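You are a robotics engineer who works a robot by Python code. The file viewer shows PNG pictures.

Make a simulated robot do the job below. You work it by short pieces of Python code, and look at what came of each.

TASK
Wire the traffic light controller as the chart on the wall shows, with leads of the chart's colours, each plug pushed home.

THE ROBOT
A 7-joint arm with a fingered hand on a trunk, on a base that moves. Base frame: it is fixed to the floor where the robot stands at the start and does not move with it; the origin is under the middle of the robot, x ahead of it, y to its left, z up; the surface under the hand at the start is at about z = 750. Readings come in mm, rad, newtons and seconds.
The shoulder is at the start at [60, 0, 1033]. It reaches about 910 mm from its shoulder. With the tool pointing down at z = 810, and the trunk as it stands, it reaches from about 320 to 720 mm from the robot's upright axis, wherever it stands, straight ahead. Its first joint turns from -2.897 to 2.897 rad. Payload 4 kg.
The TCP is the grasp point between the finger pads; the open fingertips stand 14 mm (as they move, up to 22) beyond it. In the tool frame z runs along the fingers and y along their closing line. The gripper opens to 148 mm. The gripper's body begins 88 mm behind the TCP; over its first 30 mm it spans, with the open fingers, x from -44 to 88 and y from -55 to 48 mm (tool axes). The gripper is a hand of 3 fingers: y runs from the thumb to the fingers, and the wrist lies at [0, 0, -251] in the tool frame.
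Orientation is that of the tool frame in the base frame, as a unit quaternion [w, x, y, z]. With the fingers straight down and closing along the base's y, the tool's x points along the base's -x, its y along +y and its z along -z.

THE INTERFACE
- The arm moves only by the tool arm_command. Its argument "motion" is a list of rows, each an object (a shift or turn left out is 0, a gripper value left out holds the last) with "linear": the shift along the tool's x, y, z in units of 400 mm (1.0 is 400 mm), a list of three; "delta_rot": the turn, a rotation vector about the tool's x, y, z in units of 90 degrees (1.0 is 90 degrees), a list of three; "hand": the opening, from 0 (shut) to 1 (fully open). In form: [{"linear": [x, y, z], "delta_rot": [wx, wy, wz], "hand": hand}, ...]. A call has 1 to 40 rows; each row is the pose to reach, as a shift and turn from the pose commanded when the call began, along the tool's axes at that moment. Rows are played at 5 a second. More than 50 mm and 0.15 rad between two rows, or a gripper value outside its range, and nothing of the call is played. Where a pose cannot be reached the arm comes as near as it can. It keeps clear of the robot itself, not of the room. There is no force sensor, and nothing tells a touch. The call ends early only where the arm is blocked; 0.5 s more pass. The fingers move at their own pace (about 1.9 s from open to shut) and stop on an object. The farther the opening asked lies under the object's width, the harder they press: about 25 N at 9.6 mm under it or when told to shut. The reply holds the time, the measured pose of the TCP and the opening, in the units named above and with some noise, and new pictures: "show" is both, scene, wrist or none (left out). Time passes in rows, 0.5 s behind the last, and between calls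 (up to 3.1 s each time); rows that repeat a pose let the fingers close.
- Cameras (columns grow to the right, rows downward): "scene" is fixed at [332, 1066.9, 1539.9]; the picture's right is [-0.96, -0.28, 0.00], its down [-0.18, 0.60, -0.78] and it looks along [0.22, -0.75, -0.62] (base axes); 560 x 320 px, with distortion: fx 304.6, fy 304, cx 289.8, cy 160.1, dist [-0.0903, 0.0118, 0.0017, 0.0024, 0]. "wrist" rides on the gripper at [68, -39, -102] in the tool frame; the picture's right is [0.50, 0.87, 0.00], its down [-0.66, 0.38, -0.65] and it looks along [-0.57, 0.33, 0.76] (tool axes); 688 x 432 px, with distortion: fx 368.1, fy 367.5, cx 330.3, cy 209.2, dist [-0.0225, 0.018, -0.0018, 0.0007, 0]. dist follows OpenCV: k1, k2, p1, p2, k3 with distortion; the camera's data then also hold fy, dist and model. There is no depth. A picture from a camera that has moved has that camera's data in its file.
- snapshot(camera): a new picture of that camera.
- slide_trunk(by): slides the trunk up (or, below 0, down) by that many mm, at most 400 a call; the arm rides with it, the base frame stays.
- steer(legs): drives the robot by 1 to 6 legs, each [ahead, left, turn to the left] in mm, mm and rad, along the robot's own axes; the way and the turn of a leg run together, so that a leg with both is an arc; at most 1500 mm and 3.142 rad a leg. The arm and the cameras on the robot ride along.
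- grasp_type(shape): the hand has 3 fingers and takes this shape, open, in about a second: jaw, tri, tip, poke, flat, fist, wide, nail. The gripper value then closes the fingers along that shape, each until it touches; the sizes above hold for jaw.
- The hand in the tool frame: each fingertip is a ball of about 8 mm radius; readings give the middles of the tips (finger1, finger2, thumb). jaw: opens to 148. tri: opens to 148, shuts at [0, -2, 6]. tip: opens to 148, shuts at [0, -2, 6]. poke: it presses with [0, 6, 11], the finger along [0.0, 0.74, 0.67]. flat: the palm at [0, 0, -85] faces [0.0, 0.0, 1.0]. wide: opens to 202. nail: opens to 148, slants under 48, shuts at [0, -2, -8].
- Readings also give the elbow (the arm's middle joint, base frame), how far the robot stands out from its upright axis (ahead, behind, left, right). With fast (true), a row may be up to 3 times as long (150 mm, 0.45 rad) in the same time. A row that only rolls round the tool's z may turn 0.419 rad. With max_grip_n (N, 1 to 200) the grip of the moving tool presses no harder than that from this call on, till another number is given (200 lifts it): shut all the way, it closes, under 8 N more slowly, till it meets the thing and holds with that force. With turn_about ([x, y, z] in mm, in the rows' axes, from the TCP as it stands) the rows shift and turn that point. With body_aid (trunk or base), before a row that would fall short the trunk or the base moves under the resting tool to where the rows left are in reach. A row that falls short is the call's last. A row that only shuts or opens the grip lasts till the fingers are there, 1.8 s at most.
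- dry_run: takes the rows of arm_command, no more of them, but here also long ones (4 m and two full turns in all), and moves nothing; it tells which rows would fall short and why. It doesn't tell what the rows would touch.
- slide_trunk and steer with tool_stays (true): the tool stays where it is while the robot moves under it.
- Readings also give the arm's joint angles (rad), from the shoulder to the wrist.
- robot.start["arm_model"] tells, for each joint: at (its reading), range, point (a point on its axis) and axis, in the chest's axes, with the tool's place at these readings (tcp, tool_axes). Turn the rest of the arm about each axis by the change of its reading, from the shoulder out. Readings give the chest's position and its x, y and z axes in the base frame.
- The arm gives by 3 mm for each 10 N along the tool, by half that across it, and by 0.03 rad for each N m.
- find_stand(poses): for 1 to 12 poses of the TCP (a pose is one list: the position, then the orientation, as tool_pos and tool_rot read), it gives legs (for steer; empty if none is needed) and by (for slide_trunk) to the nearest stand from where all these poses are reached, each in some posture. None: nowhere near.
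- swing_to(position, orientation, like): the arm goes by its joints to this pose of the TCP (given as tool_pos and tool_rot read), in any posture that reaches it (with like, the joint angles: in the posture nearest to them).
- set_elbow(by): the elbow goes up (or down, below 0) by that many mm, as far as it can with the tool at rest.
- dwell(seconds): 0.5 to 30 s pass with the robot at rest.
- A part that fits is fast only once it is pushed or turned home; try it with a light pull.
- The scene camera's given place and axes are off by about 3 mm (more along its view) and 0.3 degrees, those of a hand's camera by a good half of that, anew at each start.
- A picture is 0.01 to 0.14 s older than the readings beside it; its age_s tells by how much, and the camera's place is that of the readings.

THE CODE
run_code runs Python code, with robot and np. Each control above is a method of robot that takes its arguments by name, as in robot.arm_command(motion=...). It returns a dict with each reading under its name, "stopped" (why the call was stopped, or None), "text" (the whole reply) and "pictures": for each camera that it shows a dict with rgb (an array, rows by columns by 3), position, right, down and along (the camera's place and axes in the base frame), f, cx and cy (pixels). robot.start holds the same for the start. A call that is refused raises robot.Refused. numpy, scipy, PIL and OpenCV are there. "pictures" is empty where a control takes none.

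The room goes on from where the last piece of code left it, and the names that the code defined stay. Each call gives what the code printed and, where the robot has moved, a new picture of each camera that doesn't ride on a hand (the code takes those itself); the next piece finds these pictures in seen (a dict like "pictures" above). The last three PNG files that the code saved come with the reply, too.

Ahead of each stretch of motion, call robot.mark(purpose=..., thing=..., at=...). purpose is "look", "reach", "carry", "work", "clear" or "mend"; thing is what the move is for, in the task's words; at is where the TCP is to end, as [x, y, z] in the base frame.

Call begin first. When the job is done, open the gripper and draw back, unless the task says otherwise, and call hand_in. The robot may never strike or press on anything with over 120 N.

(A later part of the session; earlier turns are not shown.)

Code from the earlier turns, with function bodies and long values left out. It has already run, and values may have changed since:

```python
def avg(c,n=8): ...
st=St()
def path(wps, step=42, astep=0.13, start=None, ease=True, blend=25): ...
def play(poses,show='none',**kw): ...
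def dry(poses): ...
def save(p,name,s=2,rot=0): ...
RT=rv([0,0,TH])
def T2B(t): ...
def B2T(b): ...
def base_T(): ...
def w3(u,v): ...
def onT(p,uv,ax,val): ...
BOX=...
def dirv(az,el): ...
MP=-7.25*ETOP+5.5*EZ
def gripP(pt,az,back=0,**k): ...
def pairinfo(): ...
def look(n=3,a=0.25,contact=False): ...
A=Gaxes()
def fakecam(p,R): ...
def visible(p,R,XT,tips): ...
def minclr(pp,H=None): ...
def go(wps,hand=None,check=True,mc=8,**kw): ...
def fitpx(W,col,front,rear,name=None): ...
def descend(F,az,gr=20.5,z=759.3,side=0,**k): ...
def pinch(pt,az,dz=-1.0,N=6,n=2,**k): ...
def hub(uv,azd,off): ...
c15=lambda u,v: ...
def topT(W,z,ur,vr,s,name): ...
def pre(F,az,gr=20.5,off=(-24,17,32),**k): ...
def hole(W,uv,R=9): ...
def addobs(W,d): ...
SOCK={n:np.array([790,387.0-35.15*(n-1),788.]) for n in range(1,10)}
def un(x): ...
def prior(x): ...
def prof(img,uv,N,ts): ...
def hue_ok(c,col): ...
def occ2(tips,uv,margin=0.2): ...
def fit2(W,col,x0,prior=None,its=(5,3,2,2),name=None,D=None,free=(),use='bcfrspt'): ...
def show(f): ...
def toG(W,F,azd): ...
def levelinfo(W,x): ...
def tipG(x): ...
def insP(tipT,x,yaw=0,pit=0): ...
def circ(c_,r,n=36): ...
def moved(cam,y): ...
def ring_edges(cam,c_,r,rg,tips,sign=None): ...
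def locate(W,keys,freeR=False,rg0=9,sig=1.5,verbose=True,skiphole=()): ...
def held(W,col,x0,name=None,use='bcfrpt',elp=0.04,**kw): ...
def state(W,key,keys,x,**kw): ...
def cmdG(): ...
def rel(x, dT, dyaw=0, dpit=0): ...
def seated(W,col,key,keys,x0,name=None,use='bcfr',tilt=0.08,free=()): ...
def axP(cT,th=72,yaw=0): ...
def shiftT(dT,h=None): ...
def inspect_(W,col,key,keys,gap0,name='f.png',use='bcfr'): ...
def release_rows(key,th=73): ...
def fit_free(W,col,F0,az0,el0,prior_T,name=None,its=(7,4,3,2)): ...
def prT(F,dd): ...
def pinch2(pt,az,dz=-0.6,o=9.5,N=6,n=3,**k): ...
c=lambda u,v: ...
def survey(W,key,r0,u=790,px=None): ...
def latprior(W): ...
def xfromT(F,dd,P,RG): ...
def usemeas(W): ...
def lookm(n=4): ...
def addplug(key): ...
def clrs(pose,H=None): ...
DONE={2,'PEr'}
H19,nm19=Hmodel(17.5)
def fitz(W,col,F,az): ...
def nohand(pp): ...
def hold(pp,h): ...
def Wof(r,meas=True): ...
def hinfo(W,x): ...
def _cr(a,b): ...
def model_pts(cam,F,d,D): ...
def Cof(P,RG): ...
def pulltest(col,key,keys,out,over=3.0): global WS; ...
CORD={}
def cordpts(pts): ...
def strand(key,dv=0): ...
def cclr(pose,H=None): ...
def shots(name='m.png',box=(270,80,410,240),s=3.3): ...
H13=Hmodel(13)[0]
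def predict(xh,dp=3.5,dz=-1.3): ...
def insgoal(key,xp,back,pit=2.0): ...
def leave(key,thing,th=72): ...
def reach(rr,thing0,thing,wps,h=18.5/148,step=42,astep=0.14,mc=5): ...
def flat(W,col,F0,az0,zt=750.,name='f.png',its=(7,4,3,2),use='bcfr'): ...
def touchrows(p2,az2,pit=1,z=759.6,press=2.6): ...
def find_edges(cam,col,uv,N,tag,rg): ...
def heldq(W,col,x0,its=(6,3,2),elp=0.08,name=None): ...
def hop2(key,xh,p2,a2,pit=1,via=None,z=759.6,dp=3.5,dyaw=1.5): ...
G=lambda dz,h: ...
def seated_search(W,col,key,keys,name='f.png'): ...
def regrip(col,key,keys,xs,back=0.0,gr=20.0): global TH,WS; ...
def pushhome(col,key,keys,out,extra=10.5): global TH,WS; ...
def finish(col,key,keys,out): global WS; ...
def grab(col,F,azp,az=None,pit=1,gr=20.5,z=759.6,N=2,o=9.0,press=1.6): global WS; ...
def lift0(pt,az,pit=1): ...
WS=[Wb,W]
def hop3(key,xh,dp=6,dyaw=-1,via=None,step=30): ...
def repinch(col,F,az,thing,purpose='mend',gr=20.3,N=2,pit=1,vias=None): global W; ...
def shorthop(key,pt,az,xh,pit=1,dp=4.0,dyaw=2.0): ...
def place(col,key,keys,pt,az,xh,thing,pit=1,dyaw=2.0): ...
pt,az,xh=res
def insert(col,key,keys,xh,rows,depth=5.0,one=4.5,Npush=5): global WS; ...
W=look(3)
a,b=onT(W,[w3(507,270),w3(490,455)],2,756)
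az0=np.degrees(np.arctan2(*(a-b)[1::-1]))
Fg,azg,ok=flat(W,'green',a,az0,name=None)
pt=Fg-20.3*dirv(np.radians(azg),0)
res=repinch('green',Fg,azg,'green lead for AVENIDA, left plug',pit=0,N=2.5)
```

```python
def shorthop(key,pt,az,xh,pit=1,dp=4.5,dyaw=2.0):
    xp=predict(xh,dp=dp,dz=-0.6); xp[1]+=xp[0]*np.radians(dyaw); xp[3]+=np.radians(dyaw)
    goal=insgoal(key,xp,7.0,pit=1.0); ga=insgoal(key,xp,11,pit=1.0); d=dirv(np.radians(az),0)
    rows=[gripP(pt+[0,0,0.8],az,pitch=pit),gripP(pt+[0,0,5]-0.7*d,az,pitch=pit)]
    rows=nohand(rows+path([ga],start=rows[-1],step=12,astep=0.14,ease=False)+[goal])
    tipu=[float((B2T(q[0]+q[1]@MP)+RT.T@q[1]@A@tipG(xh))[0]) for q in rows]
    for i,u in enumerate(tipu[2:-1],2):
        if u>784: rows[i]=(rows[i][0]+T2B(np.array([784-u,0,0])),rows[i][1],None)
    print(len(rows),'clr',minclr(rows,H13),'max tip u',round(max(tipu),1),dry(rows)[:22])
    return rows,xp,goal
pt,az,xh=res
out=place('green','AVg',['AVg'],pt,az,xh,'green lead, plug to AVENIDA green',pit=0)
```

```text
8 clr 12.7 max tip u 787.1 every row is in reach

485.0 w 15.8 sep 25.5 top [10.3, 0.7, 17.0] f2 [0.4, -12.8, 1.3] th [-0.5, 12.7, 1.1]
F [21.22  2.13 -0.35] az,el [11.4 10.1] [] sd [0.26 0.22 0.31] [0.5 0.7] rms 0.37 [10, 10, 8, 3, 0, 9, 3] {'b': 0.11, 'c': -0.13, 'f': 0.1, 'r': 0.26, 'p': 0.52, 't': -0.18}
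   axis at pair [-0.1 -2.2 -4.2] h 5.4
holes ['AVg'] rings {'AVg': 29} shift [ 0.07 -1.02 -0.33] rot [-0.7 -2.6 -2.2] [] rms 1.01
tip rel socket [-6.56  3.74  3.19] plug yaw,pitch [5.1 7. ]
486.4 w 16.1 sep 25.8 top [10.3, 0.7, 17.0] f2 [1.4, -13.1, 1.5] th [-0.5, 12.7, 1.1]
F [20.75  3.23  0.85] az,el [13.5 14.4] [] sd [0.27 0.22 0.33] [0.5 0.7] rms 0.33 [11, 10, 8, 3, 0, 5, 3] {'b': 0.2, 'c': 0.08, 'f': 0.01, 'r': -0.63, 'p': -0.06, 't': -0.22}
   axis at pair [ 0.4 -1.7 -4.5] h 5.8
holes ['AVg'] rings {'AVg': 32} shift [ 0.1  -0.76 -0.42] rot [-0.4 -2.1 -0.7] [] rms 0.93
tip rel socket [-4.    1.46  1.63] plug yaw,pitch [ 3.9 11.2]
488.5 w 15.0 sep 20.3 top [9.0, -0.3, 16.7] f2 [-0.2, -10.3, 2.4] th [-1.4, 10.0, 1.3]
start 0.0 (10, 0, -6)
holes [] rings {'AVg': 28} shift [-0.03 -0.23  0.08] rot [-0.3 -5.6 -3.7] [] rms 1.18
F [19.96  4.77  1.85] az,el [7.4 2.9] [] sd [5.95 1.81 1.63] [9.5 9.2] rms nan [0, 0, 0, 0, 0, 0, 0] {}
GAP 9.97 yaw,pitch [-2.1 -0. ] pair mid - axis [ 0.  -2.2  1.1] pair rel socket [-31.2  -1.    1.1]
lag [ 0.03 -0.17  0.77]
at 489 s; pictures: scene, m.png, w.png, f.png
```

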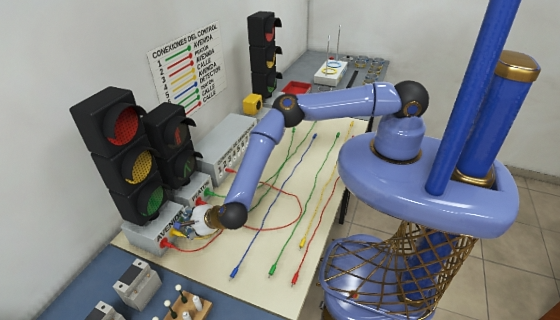

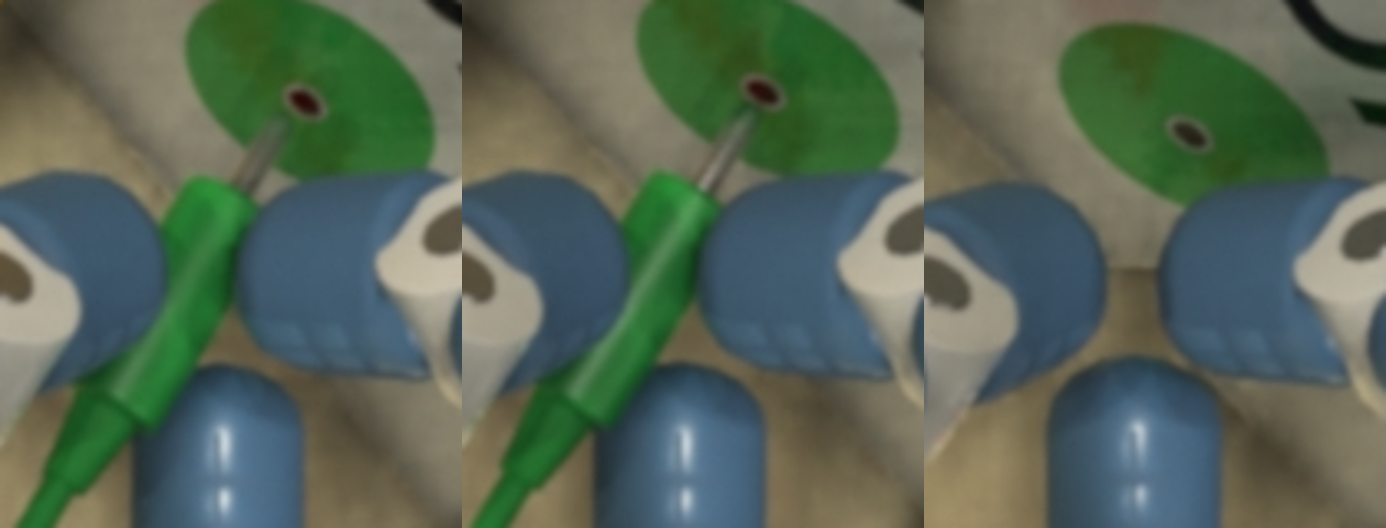

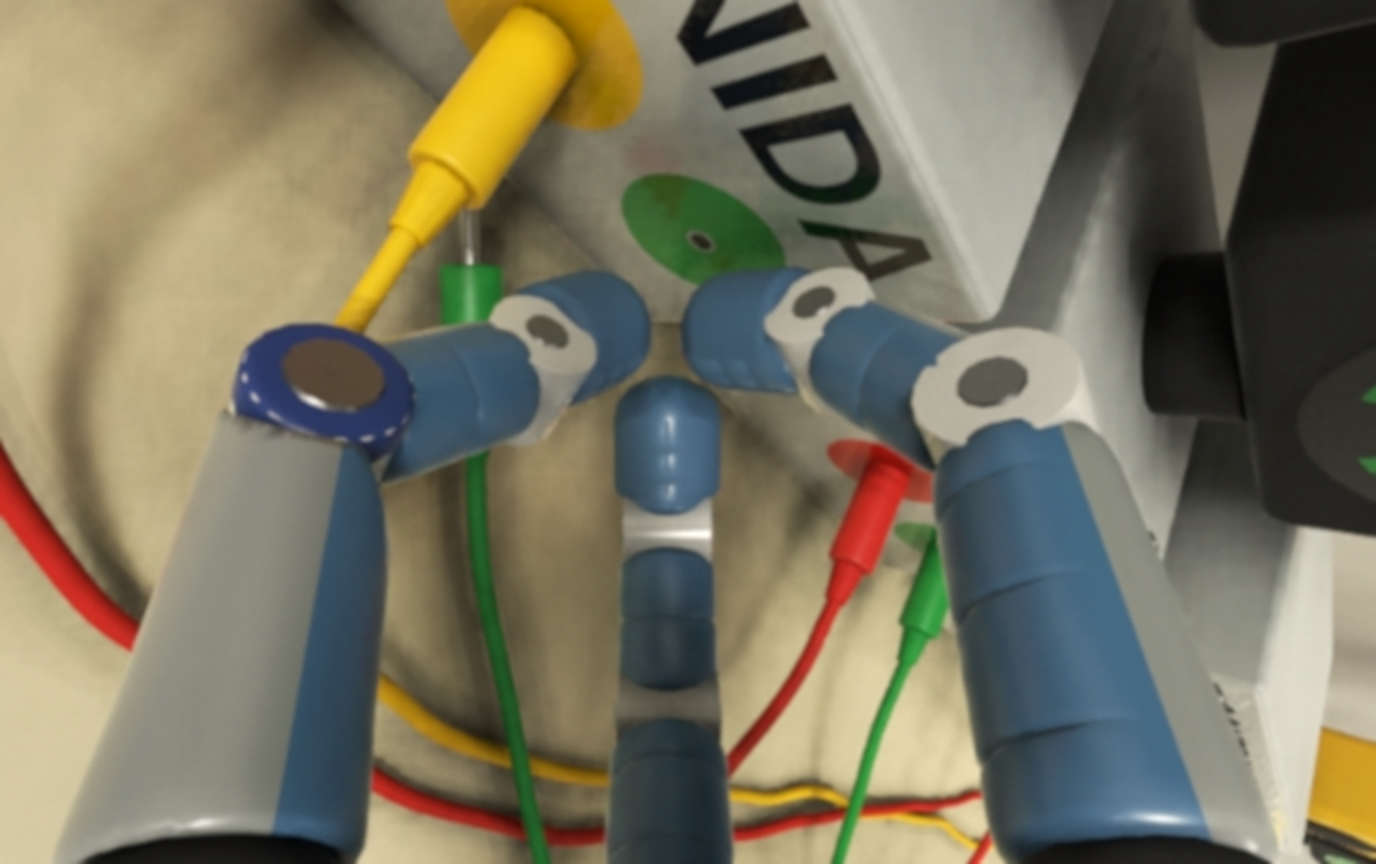

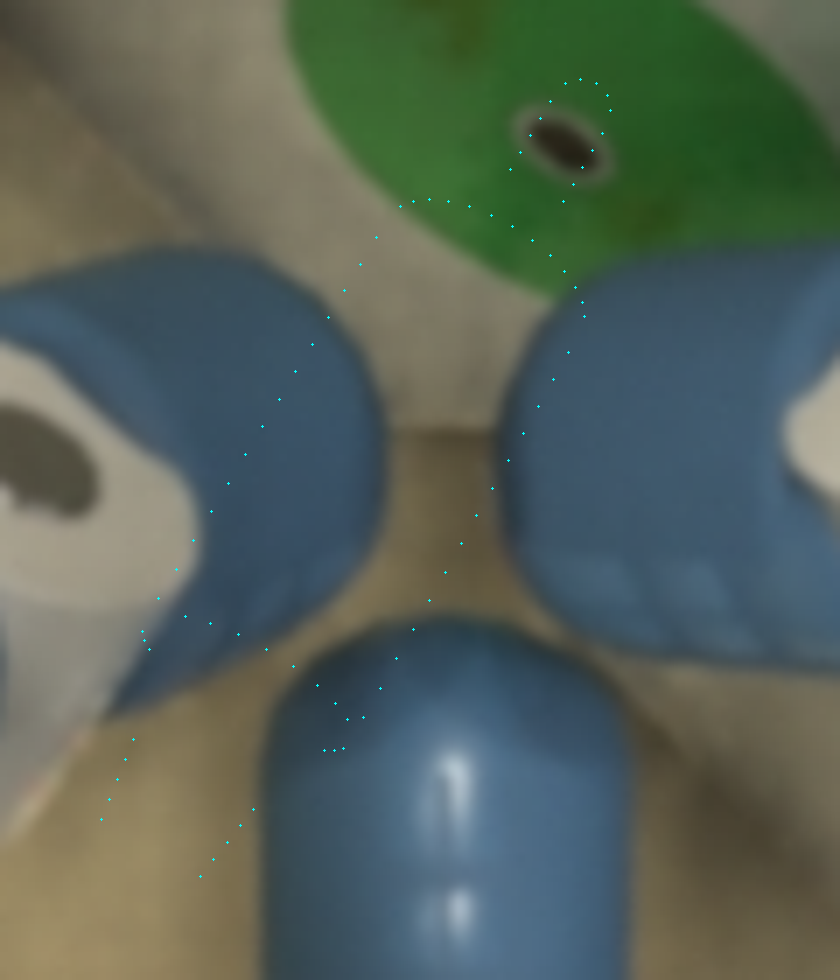

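```python
def grab(col,F,azp,az=None,pit=1,gr=20.5,z=759.6,N=4,o=8.5,press=1.5):
    global WS
    az=azp if az is None else az
    d=dirv(np.radians(azp),0); pt=np.array(F,float)-gr*d; pt[2]=z; G=lambda dz,b=0:gripP(pt+[0,0,dz]-b*d,az,pitch=pit)
    rows=path([G(11,1.5),G(5,0.3)],step=14,astep=0.12,ease=False,blend=3) if cmdG()[0][2]>z+14 else path([G(5,0.3)],step=12,astep=0.12,ease=False)
    play(nohand(rows+[G(1.8),G(0.7)])); print('down',st.r['time_s'],pairinfo())
    r=play([G(0.1)+(o/148,),G(-0.7)+(o/148,),G(-press)+(o/148,),G(-press)+(o/148,)],max_grip_n=N,show='wrist'); W=Wof(r); WS=[W]; print('shut',r['time_s'],pairinfo(),W['res'].round(1))
    xh,ok=heldq(W,col,toG(W,F,azp),name='f.png',elp=0.02); hinfo(W,xh); return pt,xh,ok
def insert(col,key,keys,xp,rows,depth=5.0,one=6.5,Npush=None,x0=None):
    global WS; WS=[]; xh=xp
    r=play(rows,show='wrist')
    for it in range(3):
        W=Wof(r); WS.append(W); print(r['time_s'],pairinfo())
        if r.get('stopped'): return xh,None
        xh,ok=heldq(W,col,xh,its=(7,3,2) if it==0 else (3.4,2),elp=0.12 if it==0 else 0.06); hinfo(W,xh)
        if not ok: print('NO PLUG FIT'); return xh,None
        e,an,P,RG=state(W,key,keys,xh)
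        dr=np.clip(np.degrees(xh[3:5]-x0[3:5])*[0.08,0.12],-1.3,1.3) if x0 is not None else np.zeros(2)
        c=np.array([0,-e[1]-dr[0],-e[2]-dr[1]]); n=np.linalg.norm(c); print('drift',dr.round(1))
        if n>13: print('far off'); return xh,None
        if n<=one or it==2: break
        q=rel(xh,np.array([min(-4.5,e[0]+2),0,0])-e,0,0); r=play(nohand(path([q],step=8,ease=False)),show='wrist')
    us=[min(-3.8,e[0]+3)]+([-2.2] if n>2.5 else [])+[0.5,2.8,depth]
    kw={} if Npush is None else dict(max_grip_n=Npush)
    r=play([shiftT(c+[u-e[0],0,0]) for u in us],show='wrist',**kw); W=Wof(r); WS.append(W); print(r['time_s'],pairinfo())
    return xh,W
def place(col,key,keys,pt,az,xh,thing,pit=1,dyaw=2.0,dp=4.5,Npush=None):
    rows,xp,goal=shorthop(key,pt,az,xh,pit,dyaw=dyaw,dp=dp)
    robot.mark(purpose='carry',thing=thing,at=goal[0].round(0).tolist())
    xh,W=insert(col,key,keys,xp,rows,depth=5,x0=xh,Npush=Npush); shots(); save(WS[-1],'w.png',2)
    if W is None: return None
    out=seated_search(W,col,key,keys); print('lag',(out[3]-cmdG()[0]).round(2)); return out
W=look(3); a,b=onT(W,[w3(471,272),w3(476,455)],2,756); az0=np.degrees(np.arctan2(*(a-b)[1::-1])); print(a.round(1),b.round(1),az0,np.linalg.norm(a-b))
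Fg,azg,ok=flat(W,'green',a,az0,name=None)
res=repinch('green',Fg,azg,'green lead for AVENIDA, left plug',pit=1,N=4,gr=21)
```

```text
[766.1 647.2 756. ] [736.8 625.3 756. ] 36.69441935263274 36.50025878285137
green F [767.  647.3 756. ] az 36.1 rms 0.21 [9, 0, 13, 0, 0, 0, 0]
7 7.3 every row is in reach

[-0.3  0.4  0.4]
green F [769.6 647.2 756. ] az 35.8 rms 0.25 [16, 10, 13, 3, 0, 0, 0]
down 491.7 w 17.8 sep 29.3 top [14.4, -0.3, 19.9] f2 [-0.2, -14.9, -1.5] th [-0.6, 14.4, -1.6]
shut 493.2 w 11.3 sep 24.6 top [7.5, 0.8, 14.4] f2 [1.3, -12.8, 0.5] th [0.5, 11.8, -0.1] [ 0.2 -0.1  1.4]
F [21.67 -0.84 -3.5 ] az,el [ 2.8 -1.4] [] sd [0.31 0.24 0.37] [0.4 0.7] rms 0.38 [8, 10, 8, 3, 0, 1, 2] {'b': 0.33, 'c': 0.03, 'f': -0.02, 'r': -0.21, 'p': -0.94, 't': 0.04}
   axis at pair [ 0.9 -1.8 -3. ] h 3.2
at 493 s; pictures: scene, f.png, w.png
```

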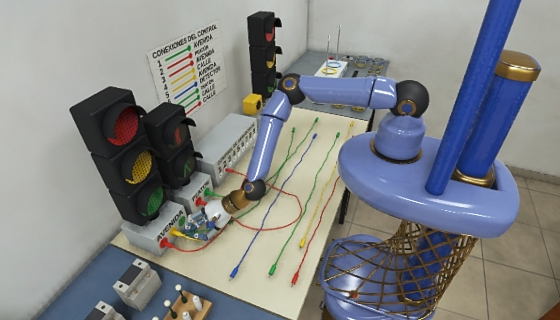

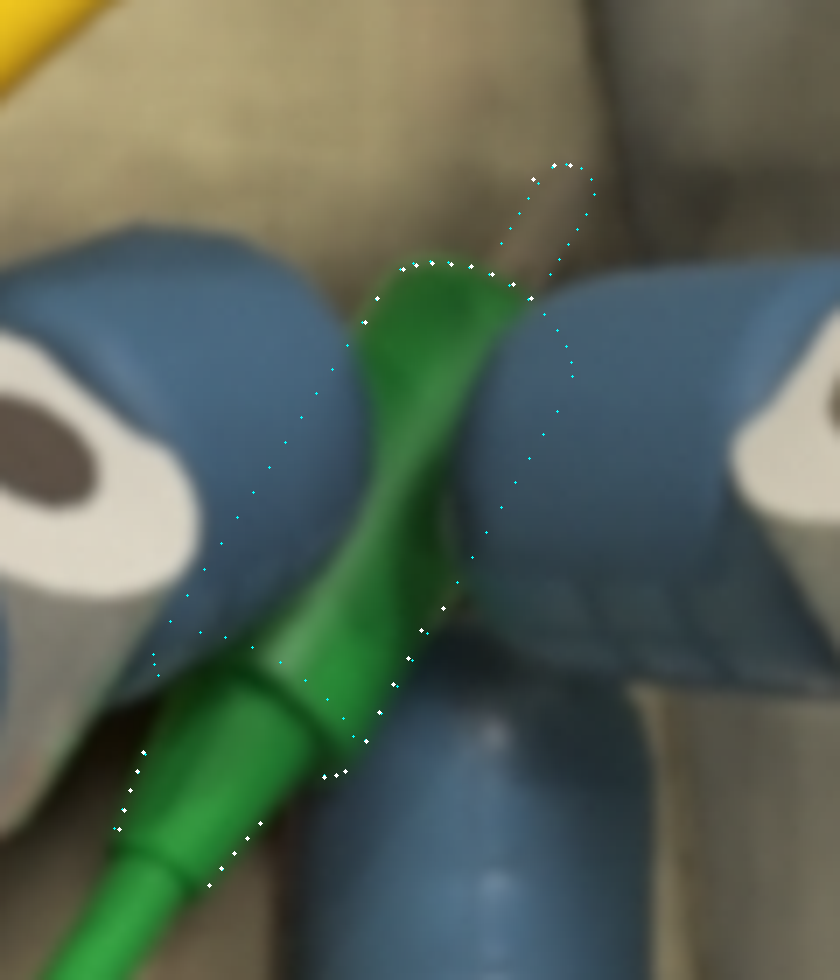

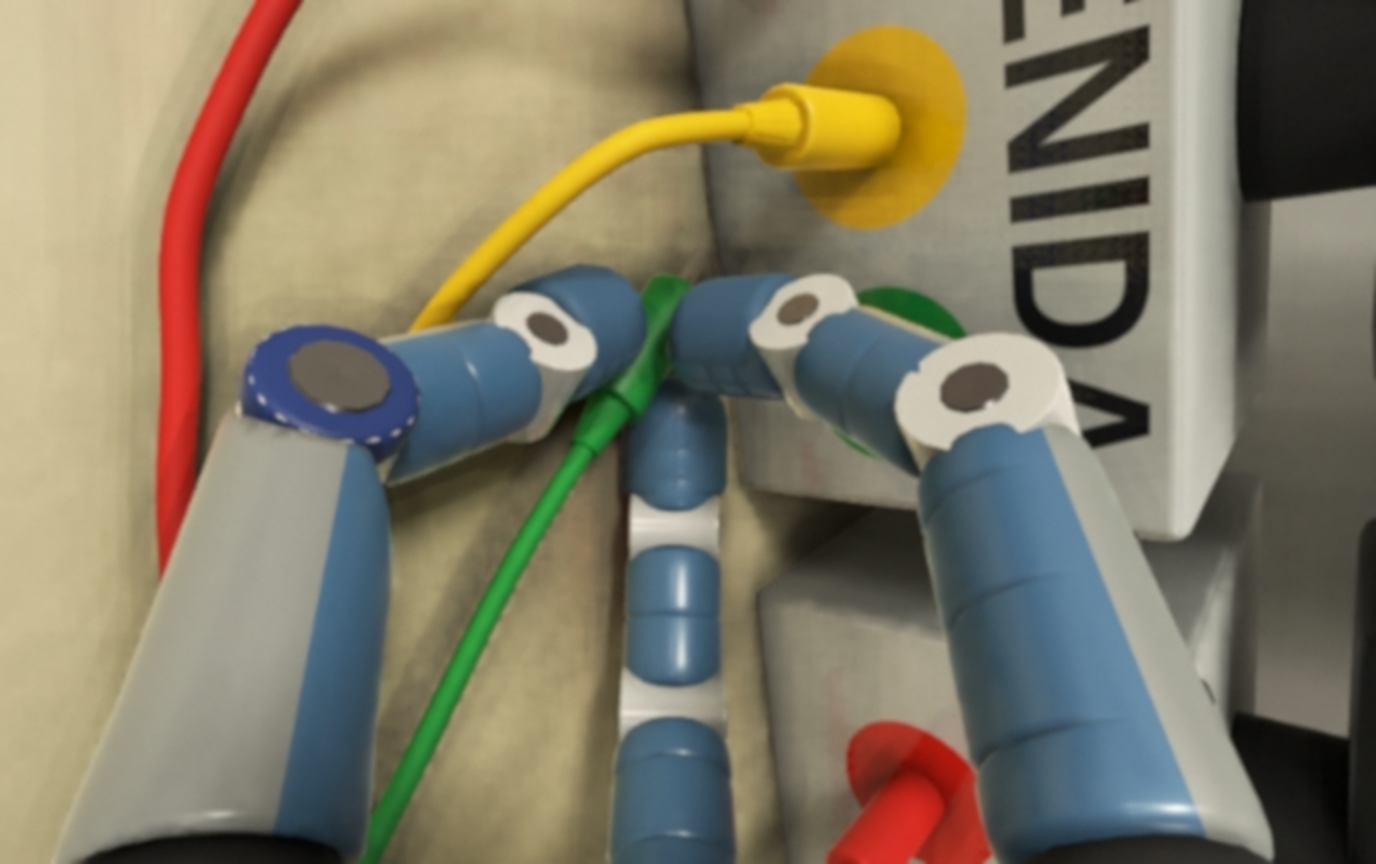

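```python
import inspect
W=look(2); save(W,'w.png',2); S=avg('scene',6); topT(S,755,(330,830),(-290,790),1.3,'t.png'); print(pairinfo(), st.r['time_s'], res)
```

```text
w 11.3 sep 24.6 top [7.5, 0.8, 14.4] f2 [1.3, -12.8, 0.5] th [0.5, 11.8, -0.1] 493.2 (array([752.54961444, 634.92611706, 759.6       ]), np.float64(35.77697104386047), array([21.66770394, -0.8353366 , -3.4970164 ,  0.04857064, -0.02432266]))
at 493 s; pictures: w.png, t.png
```

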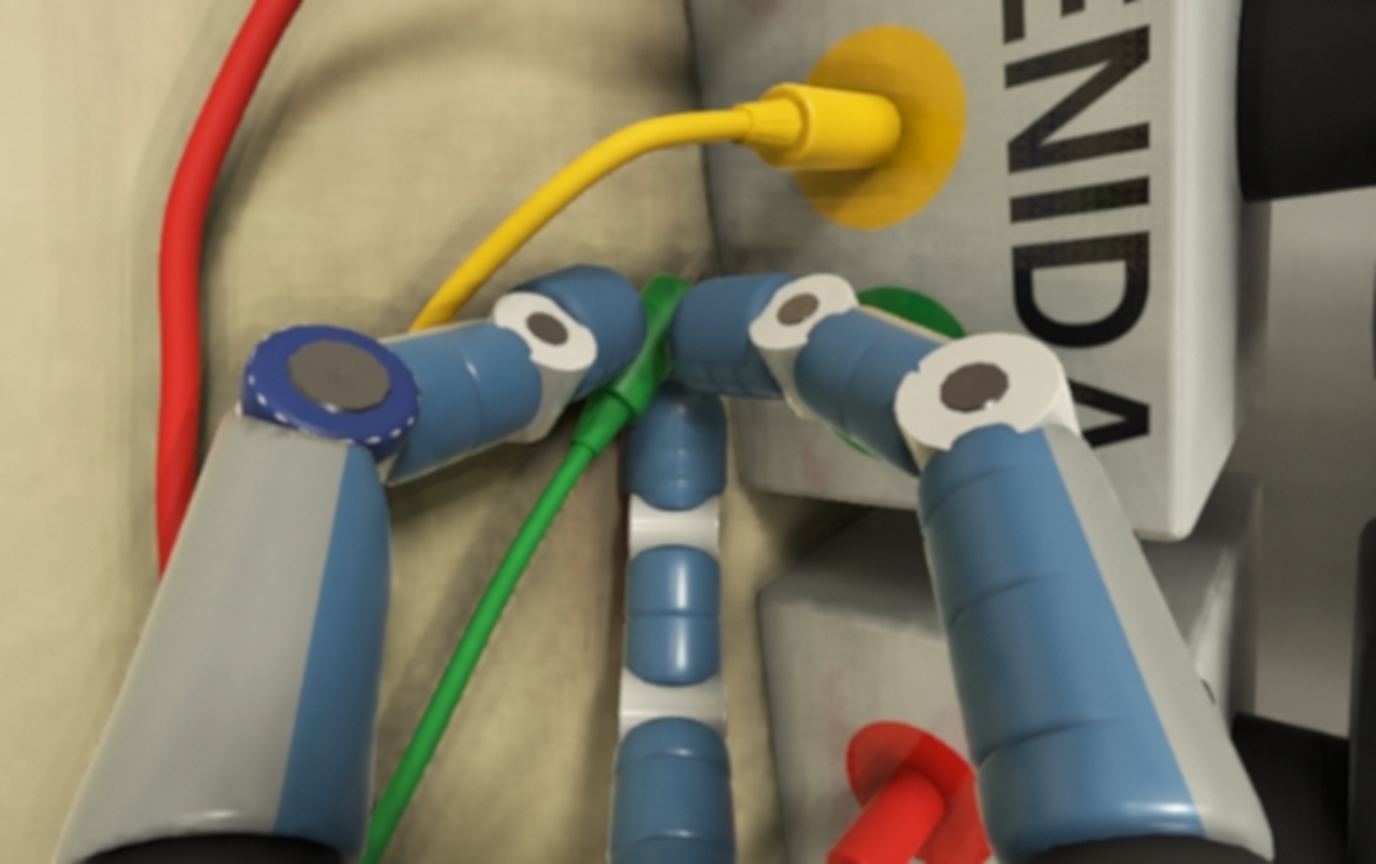

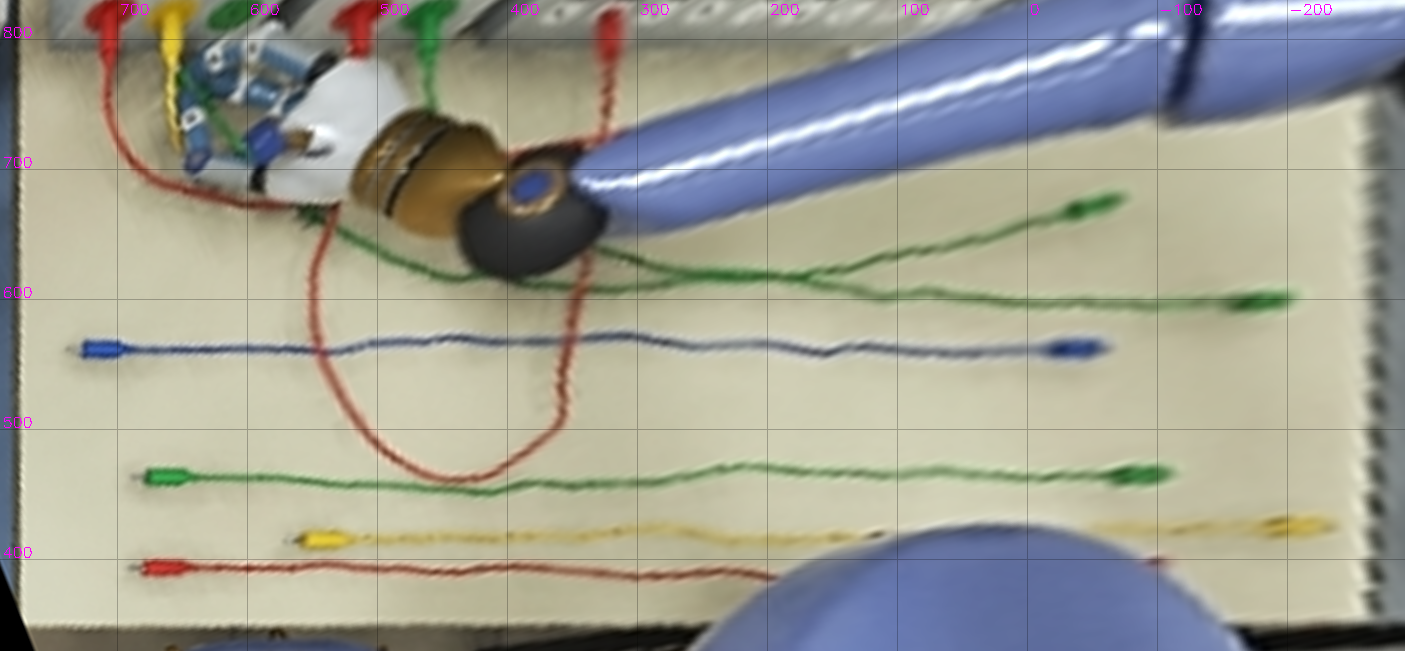

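```python
pt,az,xh=res; out=place('green','AVg',['AVg'],pt,az,xh,'green lead, plug to AVENIDA green',pit=1,dyaw=4.5,dp=7.5)
```

```text
9 clr 13.5 max tip u 782.8 every row is in reach

495.4 w 10.7 sep 22.3 top [5.8, -0.2, 12.5] f2 [2.5, -11.1, 2.7] th [0.1, 11.0, 1.0]
F [22.2   0.76 -1.89] az,el [7.9 2.6] [] sd [0.31 0.23 0.34] [0.4 0.6] rms 0.27 [5, 10, 9, 3, 0, 10, 5] {'b': 0.16, 'c': 0.09, 'f': 0.1, 'r': -0.13, 'p': 0.24, 't': -0.0}
   axis at pair [ 1.3 -2.1 -2.8] h 4.7
holes ['AVg'] rings {'AVg': 35} shift [ 0.66 -0.65 -0.43] rot [-0.3 -1.9 -2.4] [] rms 0.54
tip rel socket [-5.33  0.13 -2.5 ] plug yaw,pitch [ 0.5 -2.7]
drift [0.4 0.5]
497.6 w 10.7 sep 22.5 top [5.8, -0.2, 12.5] f2 [1.0, -11.4, 3.1] th [0.1, 11.0, 1.0]
start 18.2 (10, 0, 6)
holes [] rings {'AVg': 24} shift [ 1.17 -1.3  -0.77] rot [-0.6 -0.5 -1.1] [] rms 0.2
F [22.01  1.19 -2.99] az,el [11.5  4.9] [] sd [0.36 0.17 0.23] [1.1 1.4] rms 0.35 [6, 10, 9, 3, 0, 0, 0] {'b': 0.25, 'c': -0.03, 'f': 0.12, 'r': 0.17}
GAP 10.34 yaw,pitch [ 4.4 -0.2] pair mid - axis [0. 3. 7.] pair rel socket [-31.2   0.2   7.1]
lag [-0.12 -1.14 -0.06]
at 498 s; pictures: scene, m.png, w.png, f.png
```

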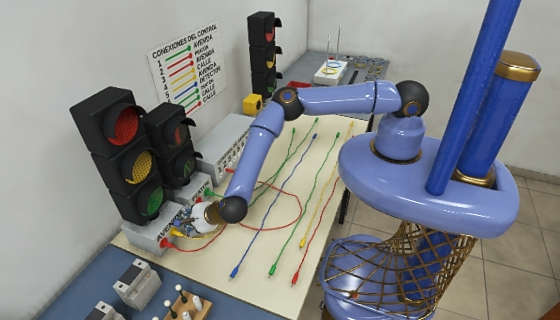

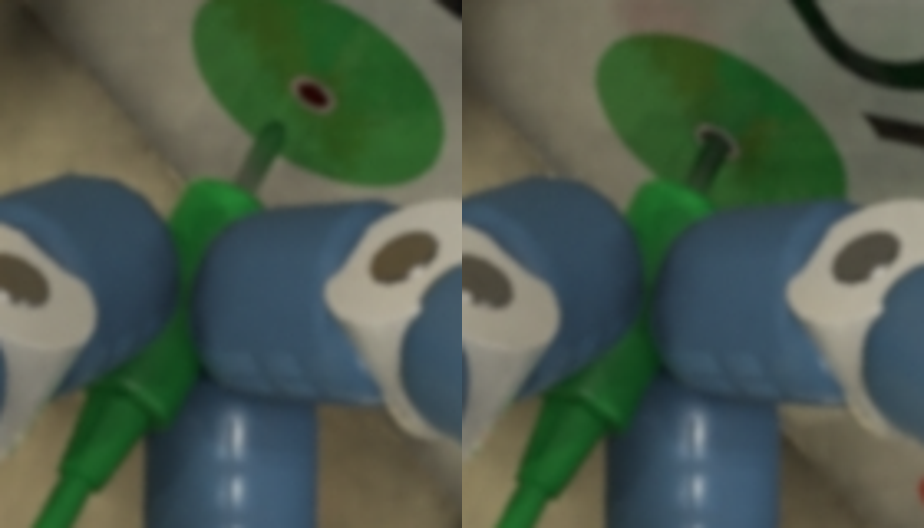

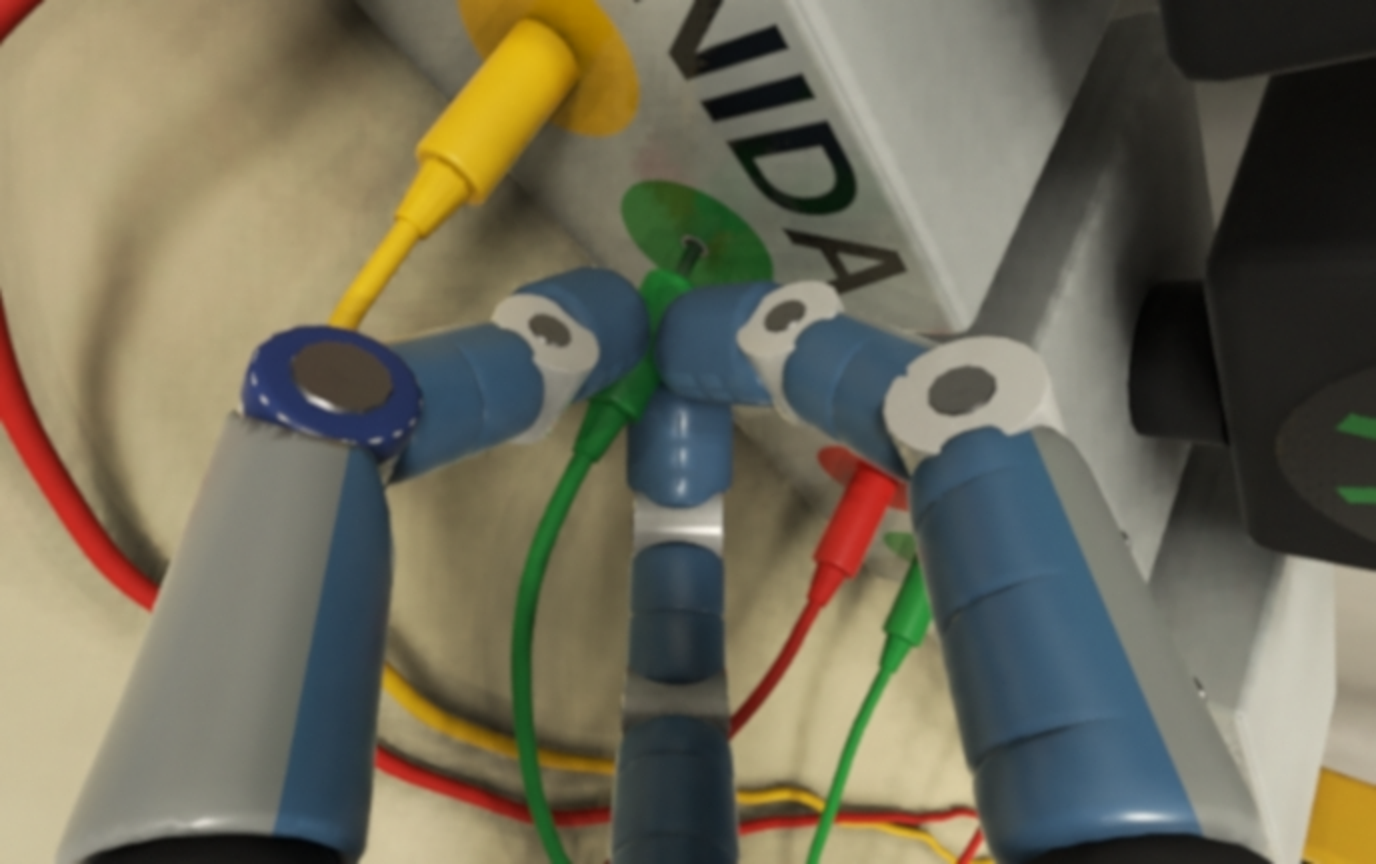

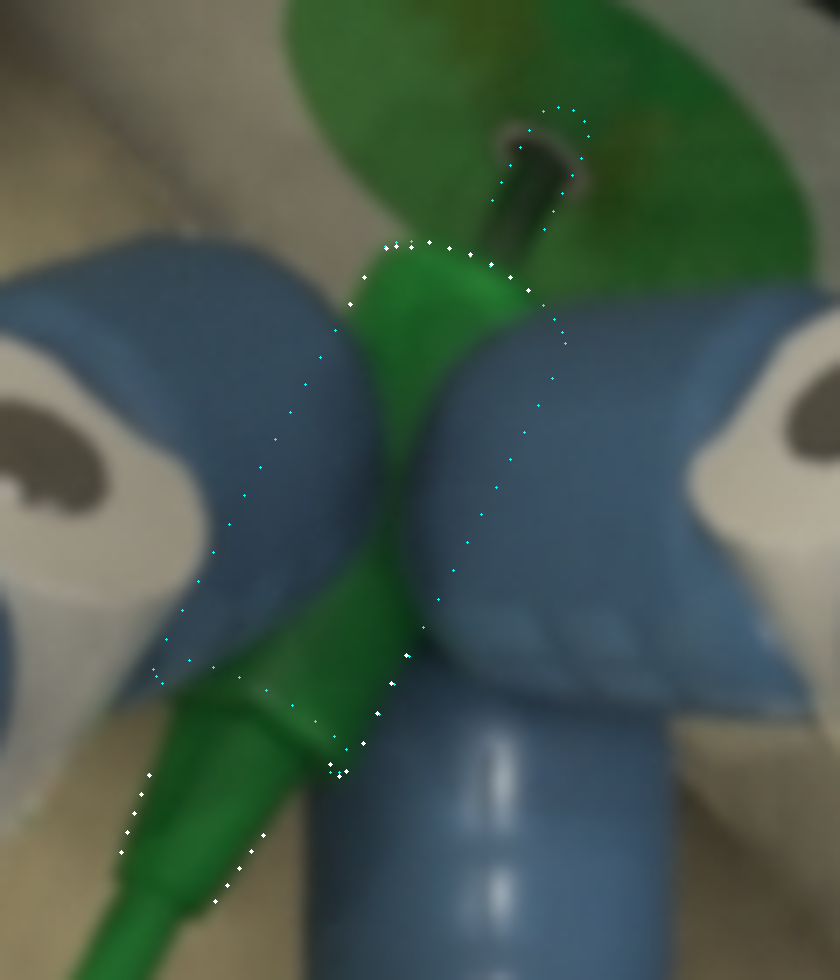

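```python
robot.mark(purpose='work',thing='green plug in AVENIDA green: push home',at=T2B(SOCK['AVg']-[20,0,0]).round(0).tolist())
out=regrip('green','AVg',['AVg'],out[0]); shots()
```

```text
498.9 w 22.7 sep 30.7 top [14.5, -0.5, 21.2] f2 [-0.8, -15.0, -2.3] th [-1.1, 15.6, -0.8]
holes [] rings {'AVg': 20} shift [ 0.26 -0.83  0.32] rot [-1.2 -1.1 -1.6] [] rms 0.24
F [20.57  0.46 -3.96] az,el [12.1  9.3] [] sd [0.2  0.12 0.15] [0.7 0.9] rms 0.29 [18, 10, 13, 6, 0, 0, 0] {'b': 0.1, 'c': 0.17, 'f': -0.01, 'r': -0.17}
GAP 11.02 yaw,pitch [4.7 4.2] pair mid - axis [-0.   4.5  6. ] pair rel socket [-32.1   1.5   3.6]
off [ 0.81 -0.56 -0.09]
501.3 w 6.9 sep 17.5 top [12.6, -1.6, 16.9] f2 [1.6, -8.4, 2.8] th [1.6, 9.0, 1.4]
holes [] rings {'AVg': 24} shift [ 0.31 -1.45 -1.3 ] rot [-0.  -0.1 -0.7] [] rms 0.19
F [24.85  0.83  1.91] az,el [  5.9 -13.9] [] sd [0.69 0.31 0.54] [1.8 1.7] rms 0.38 [5, 10, 10, 4, 0, 0, 0] {'b': -0.39, 'c': -0.17, 'f': -0.1, 'r': -0.55}
GAP 10.01 yaw,pitch [8.2 6.1] pair mid - axis [ 0.   1.9 -5.6] pair rel socket [-31.9  -2.8  -8.8]
C rel socket [-30.4   -2.99  -4.41] lag [ 0.99 -0.87 -1.01]
at 501 s; pictures: scene, f.png, m.png
```

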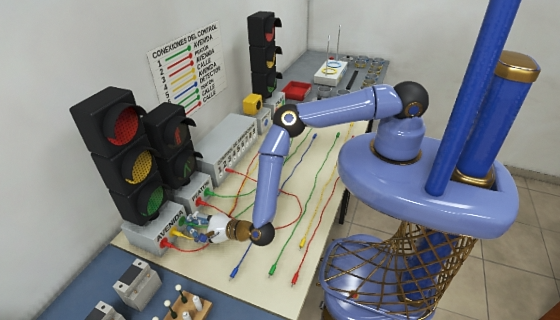

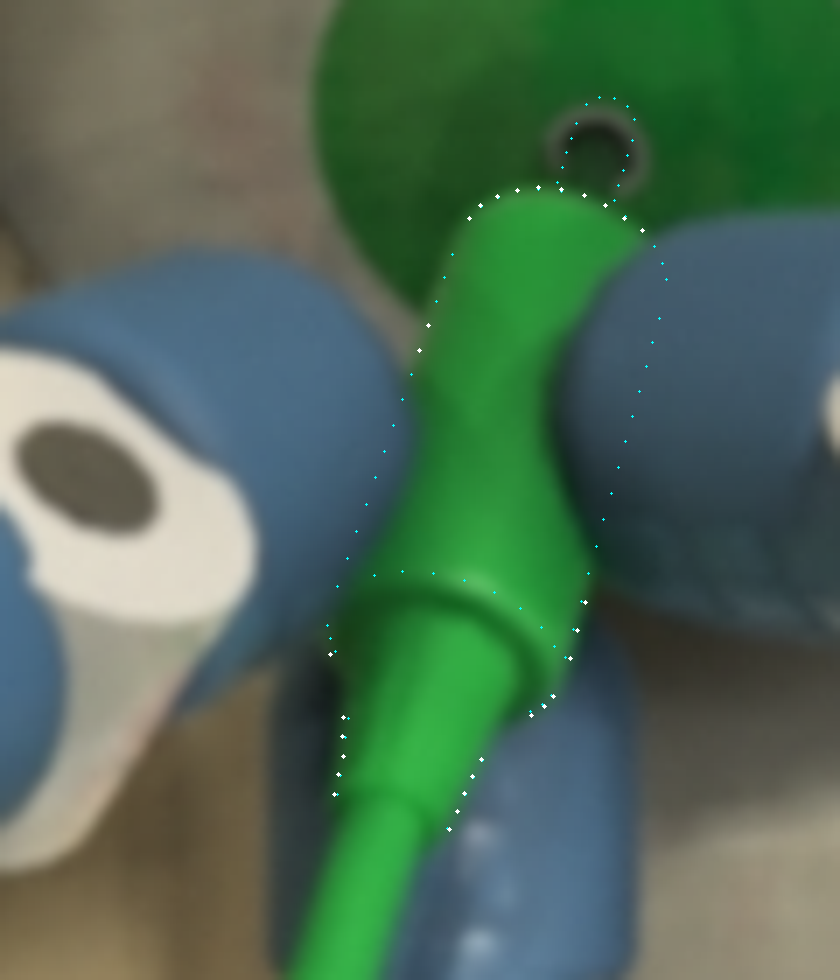

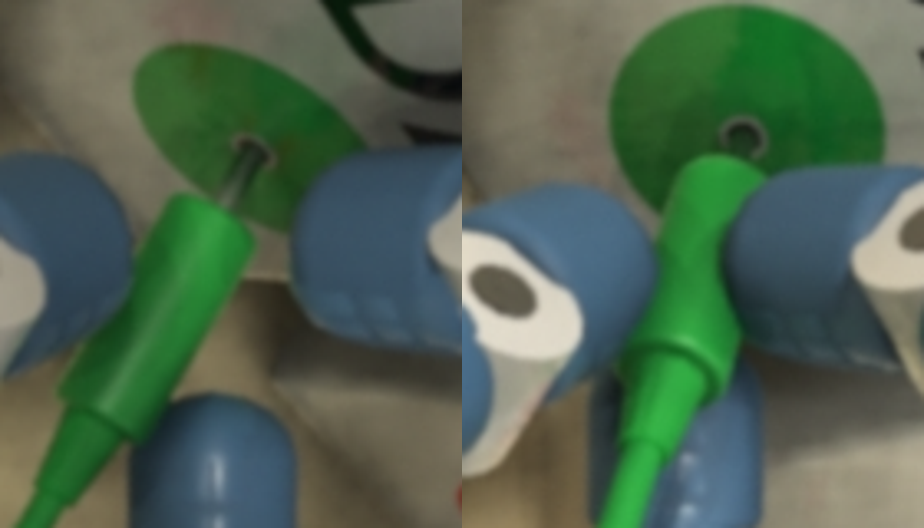

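```python
out=finish('green','AVg',['AVg'],out)
```

```text
502.8 w 8.1 sep 16.5 top [11.4, -1.3, 17.1] f2 [1.0, -7.4, 2.7] th [0.3, 9.0, 2.8]
holes [] rings {'AVg': 14} shift [ 0.   -1.08 -0.52] rot [-0.3  0.  -1.5] [] rms 0.18
holes [] rings {'AVg': 14} shift [ 0.   -1.08 -0.52] rot [-0.3  0.  -1.5] [] rms 0.18
F [22.67 -0.63  1.96] az,el [  0.6 -16.7] [] sd [0.23 0.12 0.19] [0.7 0.7] rms 0.21 [3, 10, 9, 3, 0, 0, 0] {'b': -0.35, 'c': -0.09, 'f': -0.03, 'r': -0.06}
GAP -0.23 yaw,pitch [1.  0.2] pair mid - axis [ 0.   1.7 -5.8] pair rel socket [-21.1   1.2  -5.6]
C rel socket [-18.29   0.49  -1.59] lag [-7.4   0.32 -1.4 ]
503.7 w 8.1 sep 16.7 top [11.9, -1.8, 16.0] f2 [1.0, -7.4, 2.7] th [1.0, 9.1, 0.5]
holes [] rings {'AVg': 16} shift [ 0.82 -1.29 -0.97] rot [-0.1 -0.3 -1.5] [] rms 0.28
holes [] rings {'AVg': 16} shift [ 0.82 -1.29 -0.97] rot [-0.1 -0.3 -1.5] [] rms 0.28
F [23.46  0.32  1.54] az,el [  2.3 -17.2] [] sd [0.28 0.15 0.27] [0.7 0.6] rms 0.24 [3, 10, 10, 5, 0, 0, 0] {'b': -0.37, 'c': -0.03, 'f': -0.01, 'r': -0.13}
GAP 0.14 yaw,pitch [ 2.5 -0.2] pair mid - axis [ 0.   1.4 -6.9] pair rel socket [-21.7   0.3  -6.1]
C rel socket [-19.52  -0.49  -1.15] lag [ 1.77 -0.44 -1.56]
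t 503.7 pos [814.6, 558.6, 790.1] err [ 0.7  1.  -0.7] rerr [-0.002  0.     0.007] w 8.1 tips [[10.0, 7.9, 6.4], [-7.6, 4.2, 4.8], [-0.9, -11.0, 6.0]] q [-0.379, 1.627, 0.75, 1.346, 0.435, -1.424, 0.279] base [172.2, 236.1, -0.092]
at 504 s; pictures: scene, f.png, m.png
```

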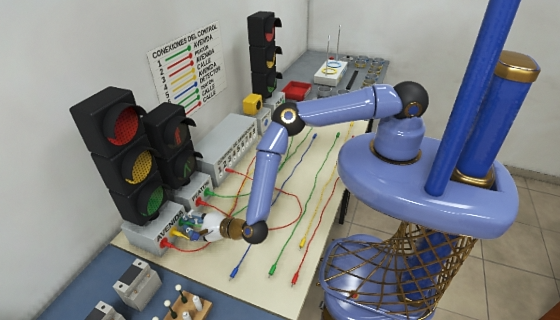

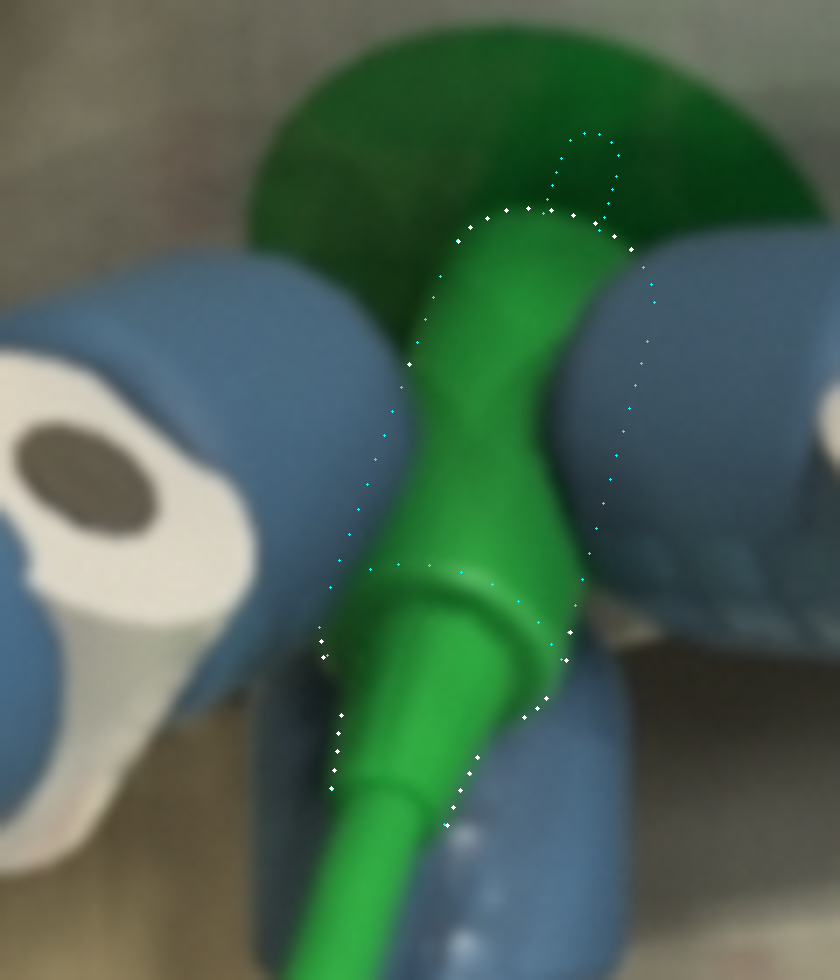

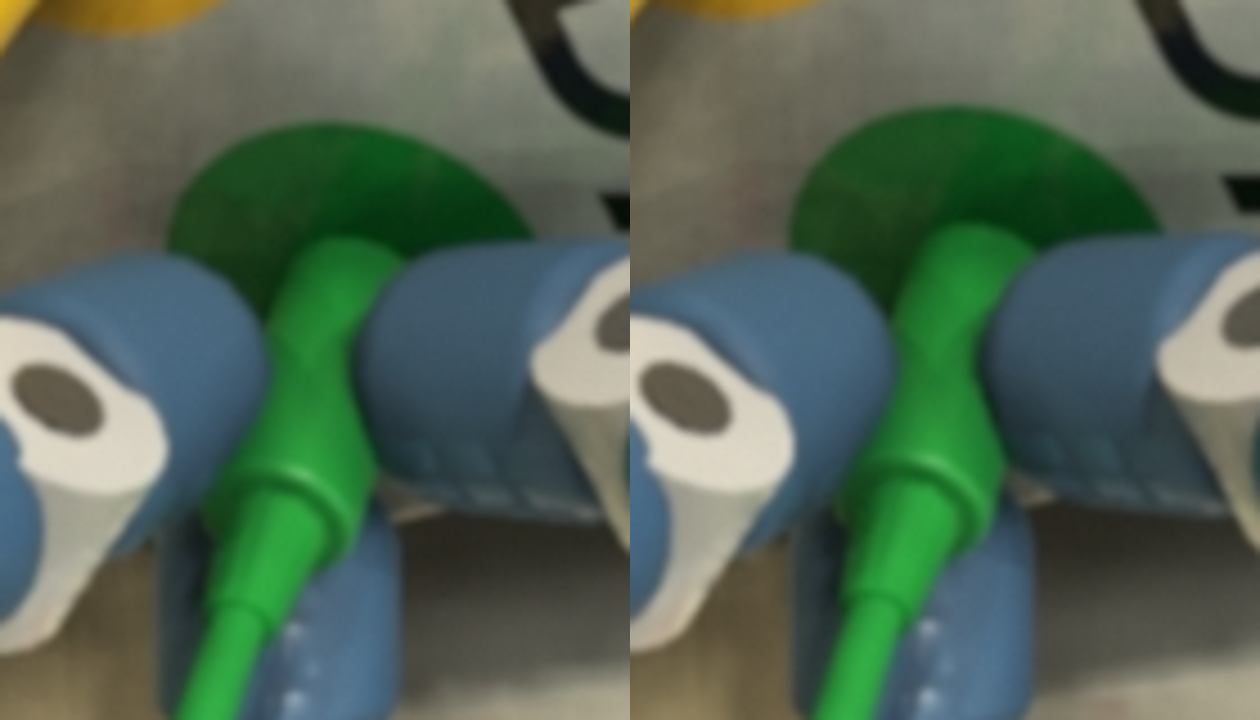

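```python
DONE.add('AVg'); addplug('AVg'); CORD['AVg']=strand('AVg',-40)
S=avg('scene',8); topT(S,755,(330,830),(-290,790),1.3,'t.png'); print(BOX, CORD.keys(), base_T())
```

```text
{'ctl': ([790, 77, 750], [919.5, 416.5, 863]), 'det': ([790, -70.5, 750], [920, 38.7, 836]), 'head': ([825, -57, 836], [884, 24, 906]), 'calle': ([790, -250, 750], [920, -107, 837]), 'calleH': ([832, -239, 855], [912, -120, 1235]), 'calleV': ([768, -233, 915], [830, -123, 1225]), 'pe': ([789, 446, 750], [918, 576, 837]), 'peH': ([830, 453, 850], [908, 570, 1108]), 'peV': ([768, 456, 915], [830, 567, 1100]), 'av': ([789, 599, 750], [918, 750, 837]), 'avH': ([830, 614, 850], [908, 735, 1235]), 'avV': ([768, 618, 915], [830, 731, 1225]), 'wall': ([993.7, -2000, 0], [1200, 2000, 3000]), 'plug2': ([np.float64(752.0), np.float64(345.85), np.float64(782.0)], [np.float64(790.0), np.float64(357.85), np.float64(794.0)]), 'plugPEr': ([np.float64(752.0), np.float64(527.6), np.float64(782.3)], [np.float64(790.0), np.float64(539.6), np.float64(794.3)]), 'plugAVr': ([np.float64(752.3), np.float64(709.3), np.float64(782.7)], [np.float64(790.3), np.float64(721.3), np.float64(794.7)]), 'plugAVy': ([np.float64(752.3), np.float64(664.6), np.float64(782.8)], [np.float64(790.3), np.float64(676.6), np.float64(794.8)]), 'plugPEg': ([np.float64(752.0), np.float64(476.8), np.float64(782.3)], [np.float64(790.0), np.float64(488.8), np.float64(794.3)]), 'plugAVg': ([np.float64(752.3), np.float64(619.1), np.float64(782.6)], [np.float64(790.3), np.float64(631.1), np.float64(794.6)])} dict_keys(['PEr', 2, 'AVr', 'AVy', 'PEg', 'AVg']) (array([151.40900661, 249.94271887]), -0.092)
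at 504 s; pictures: t.png
```

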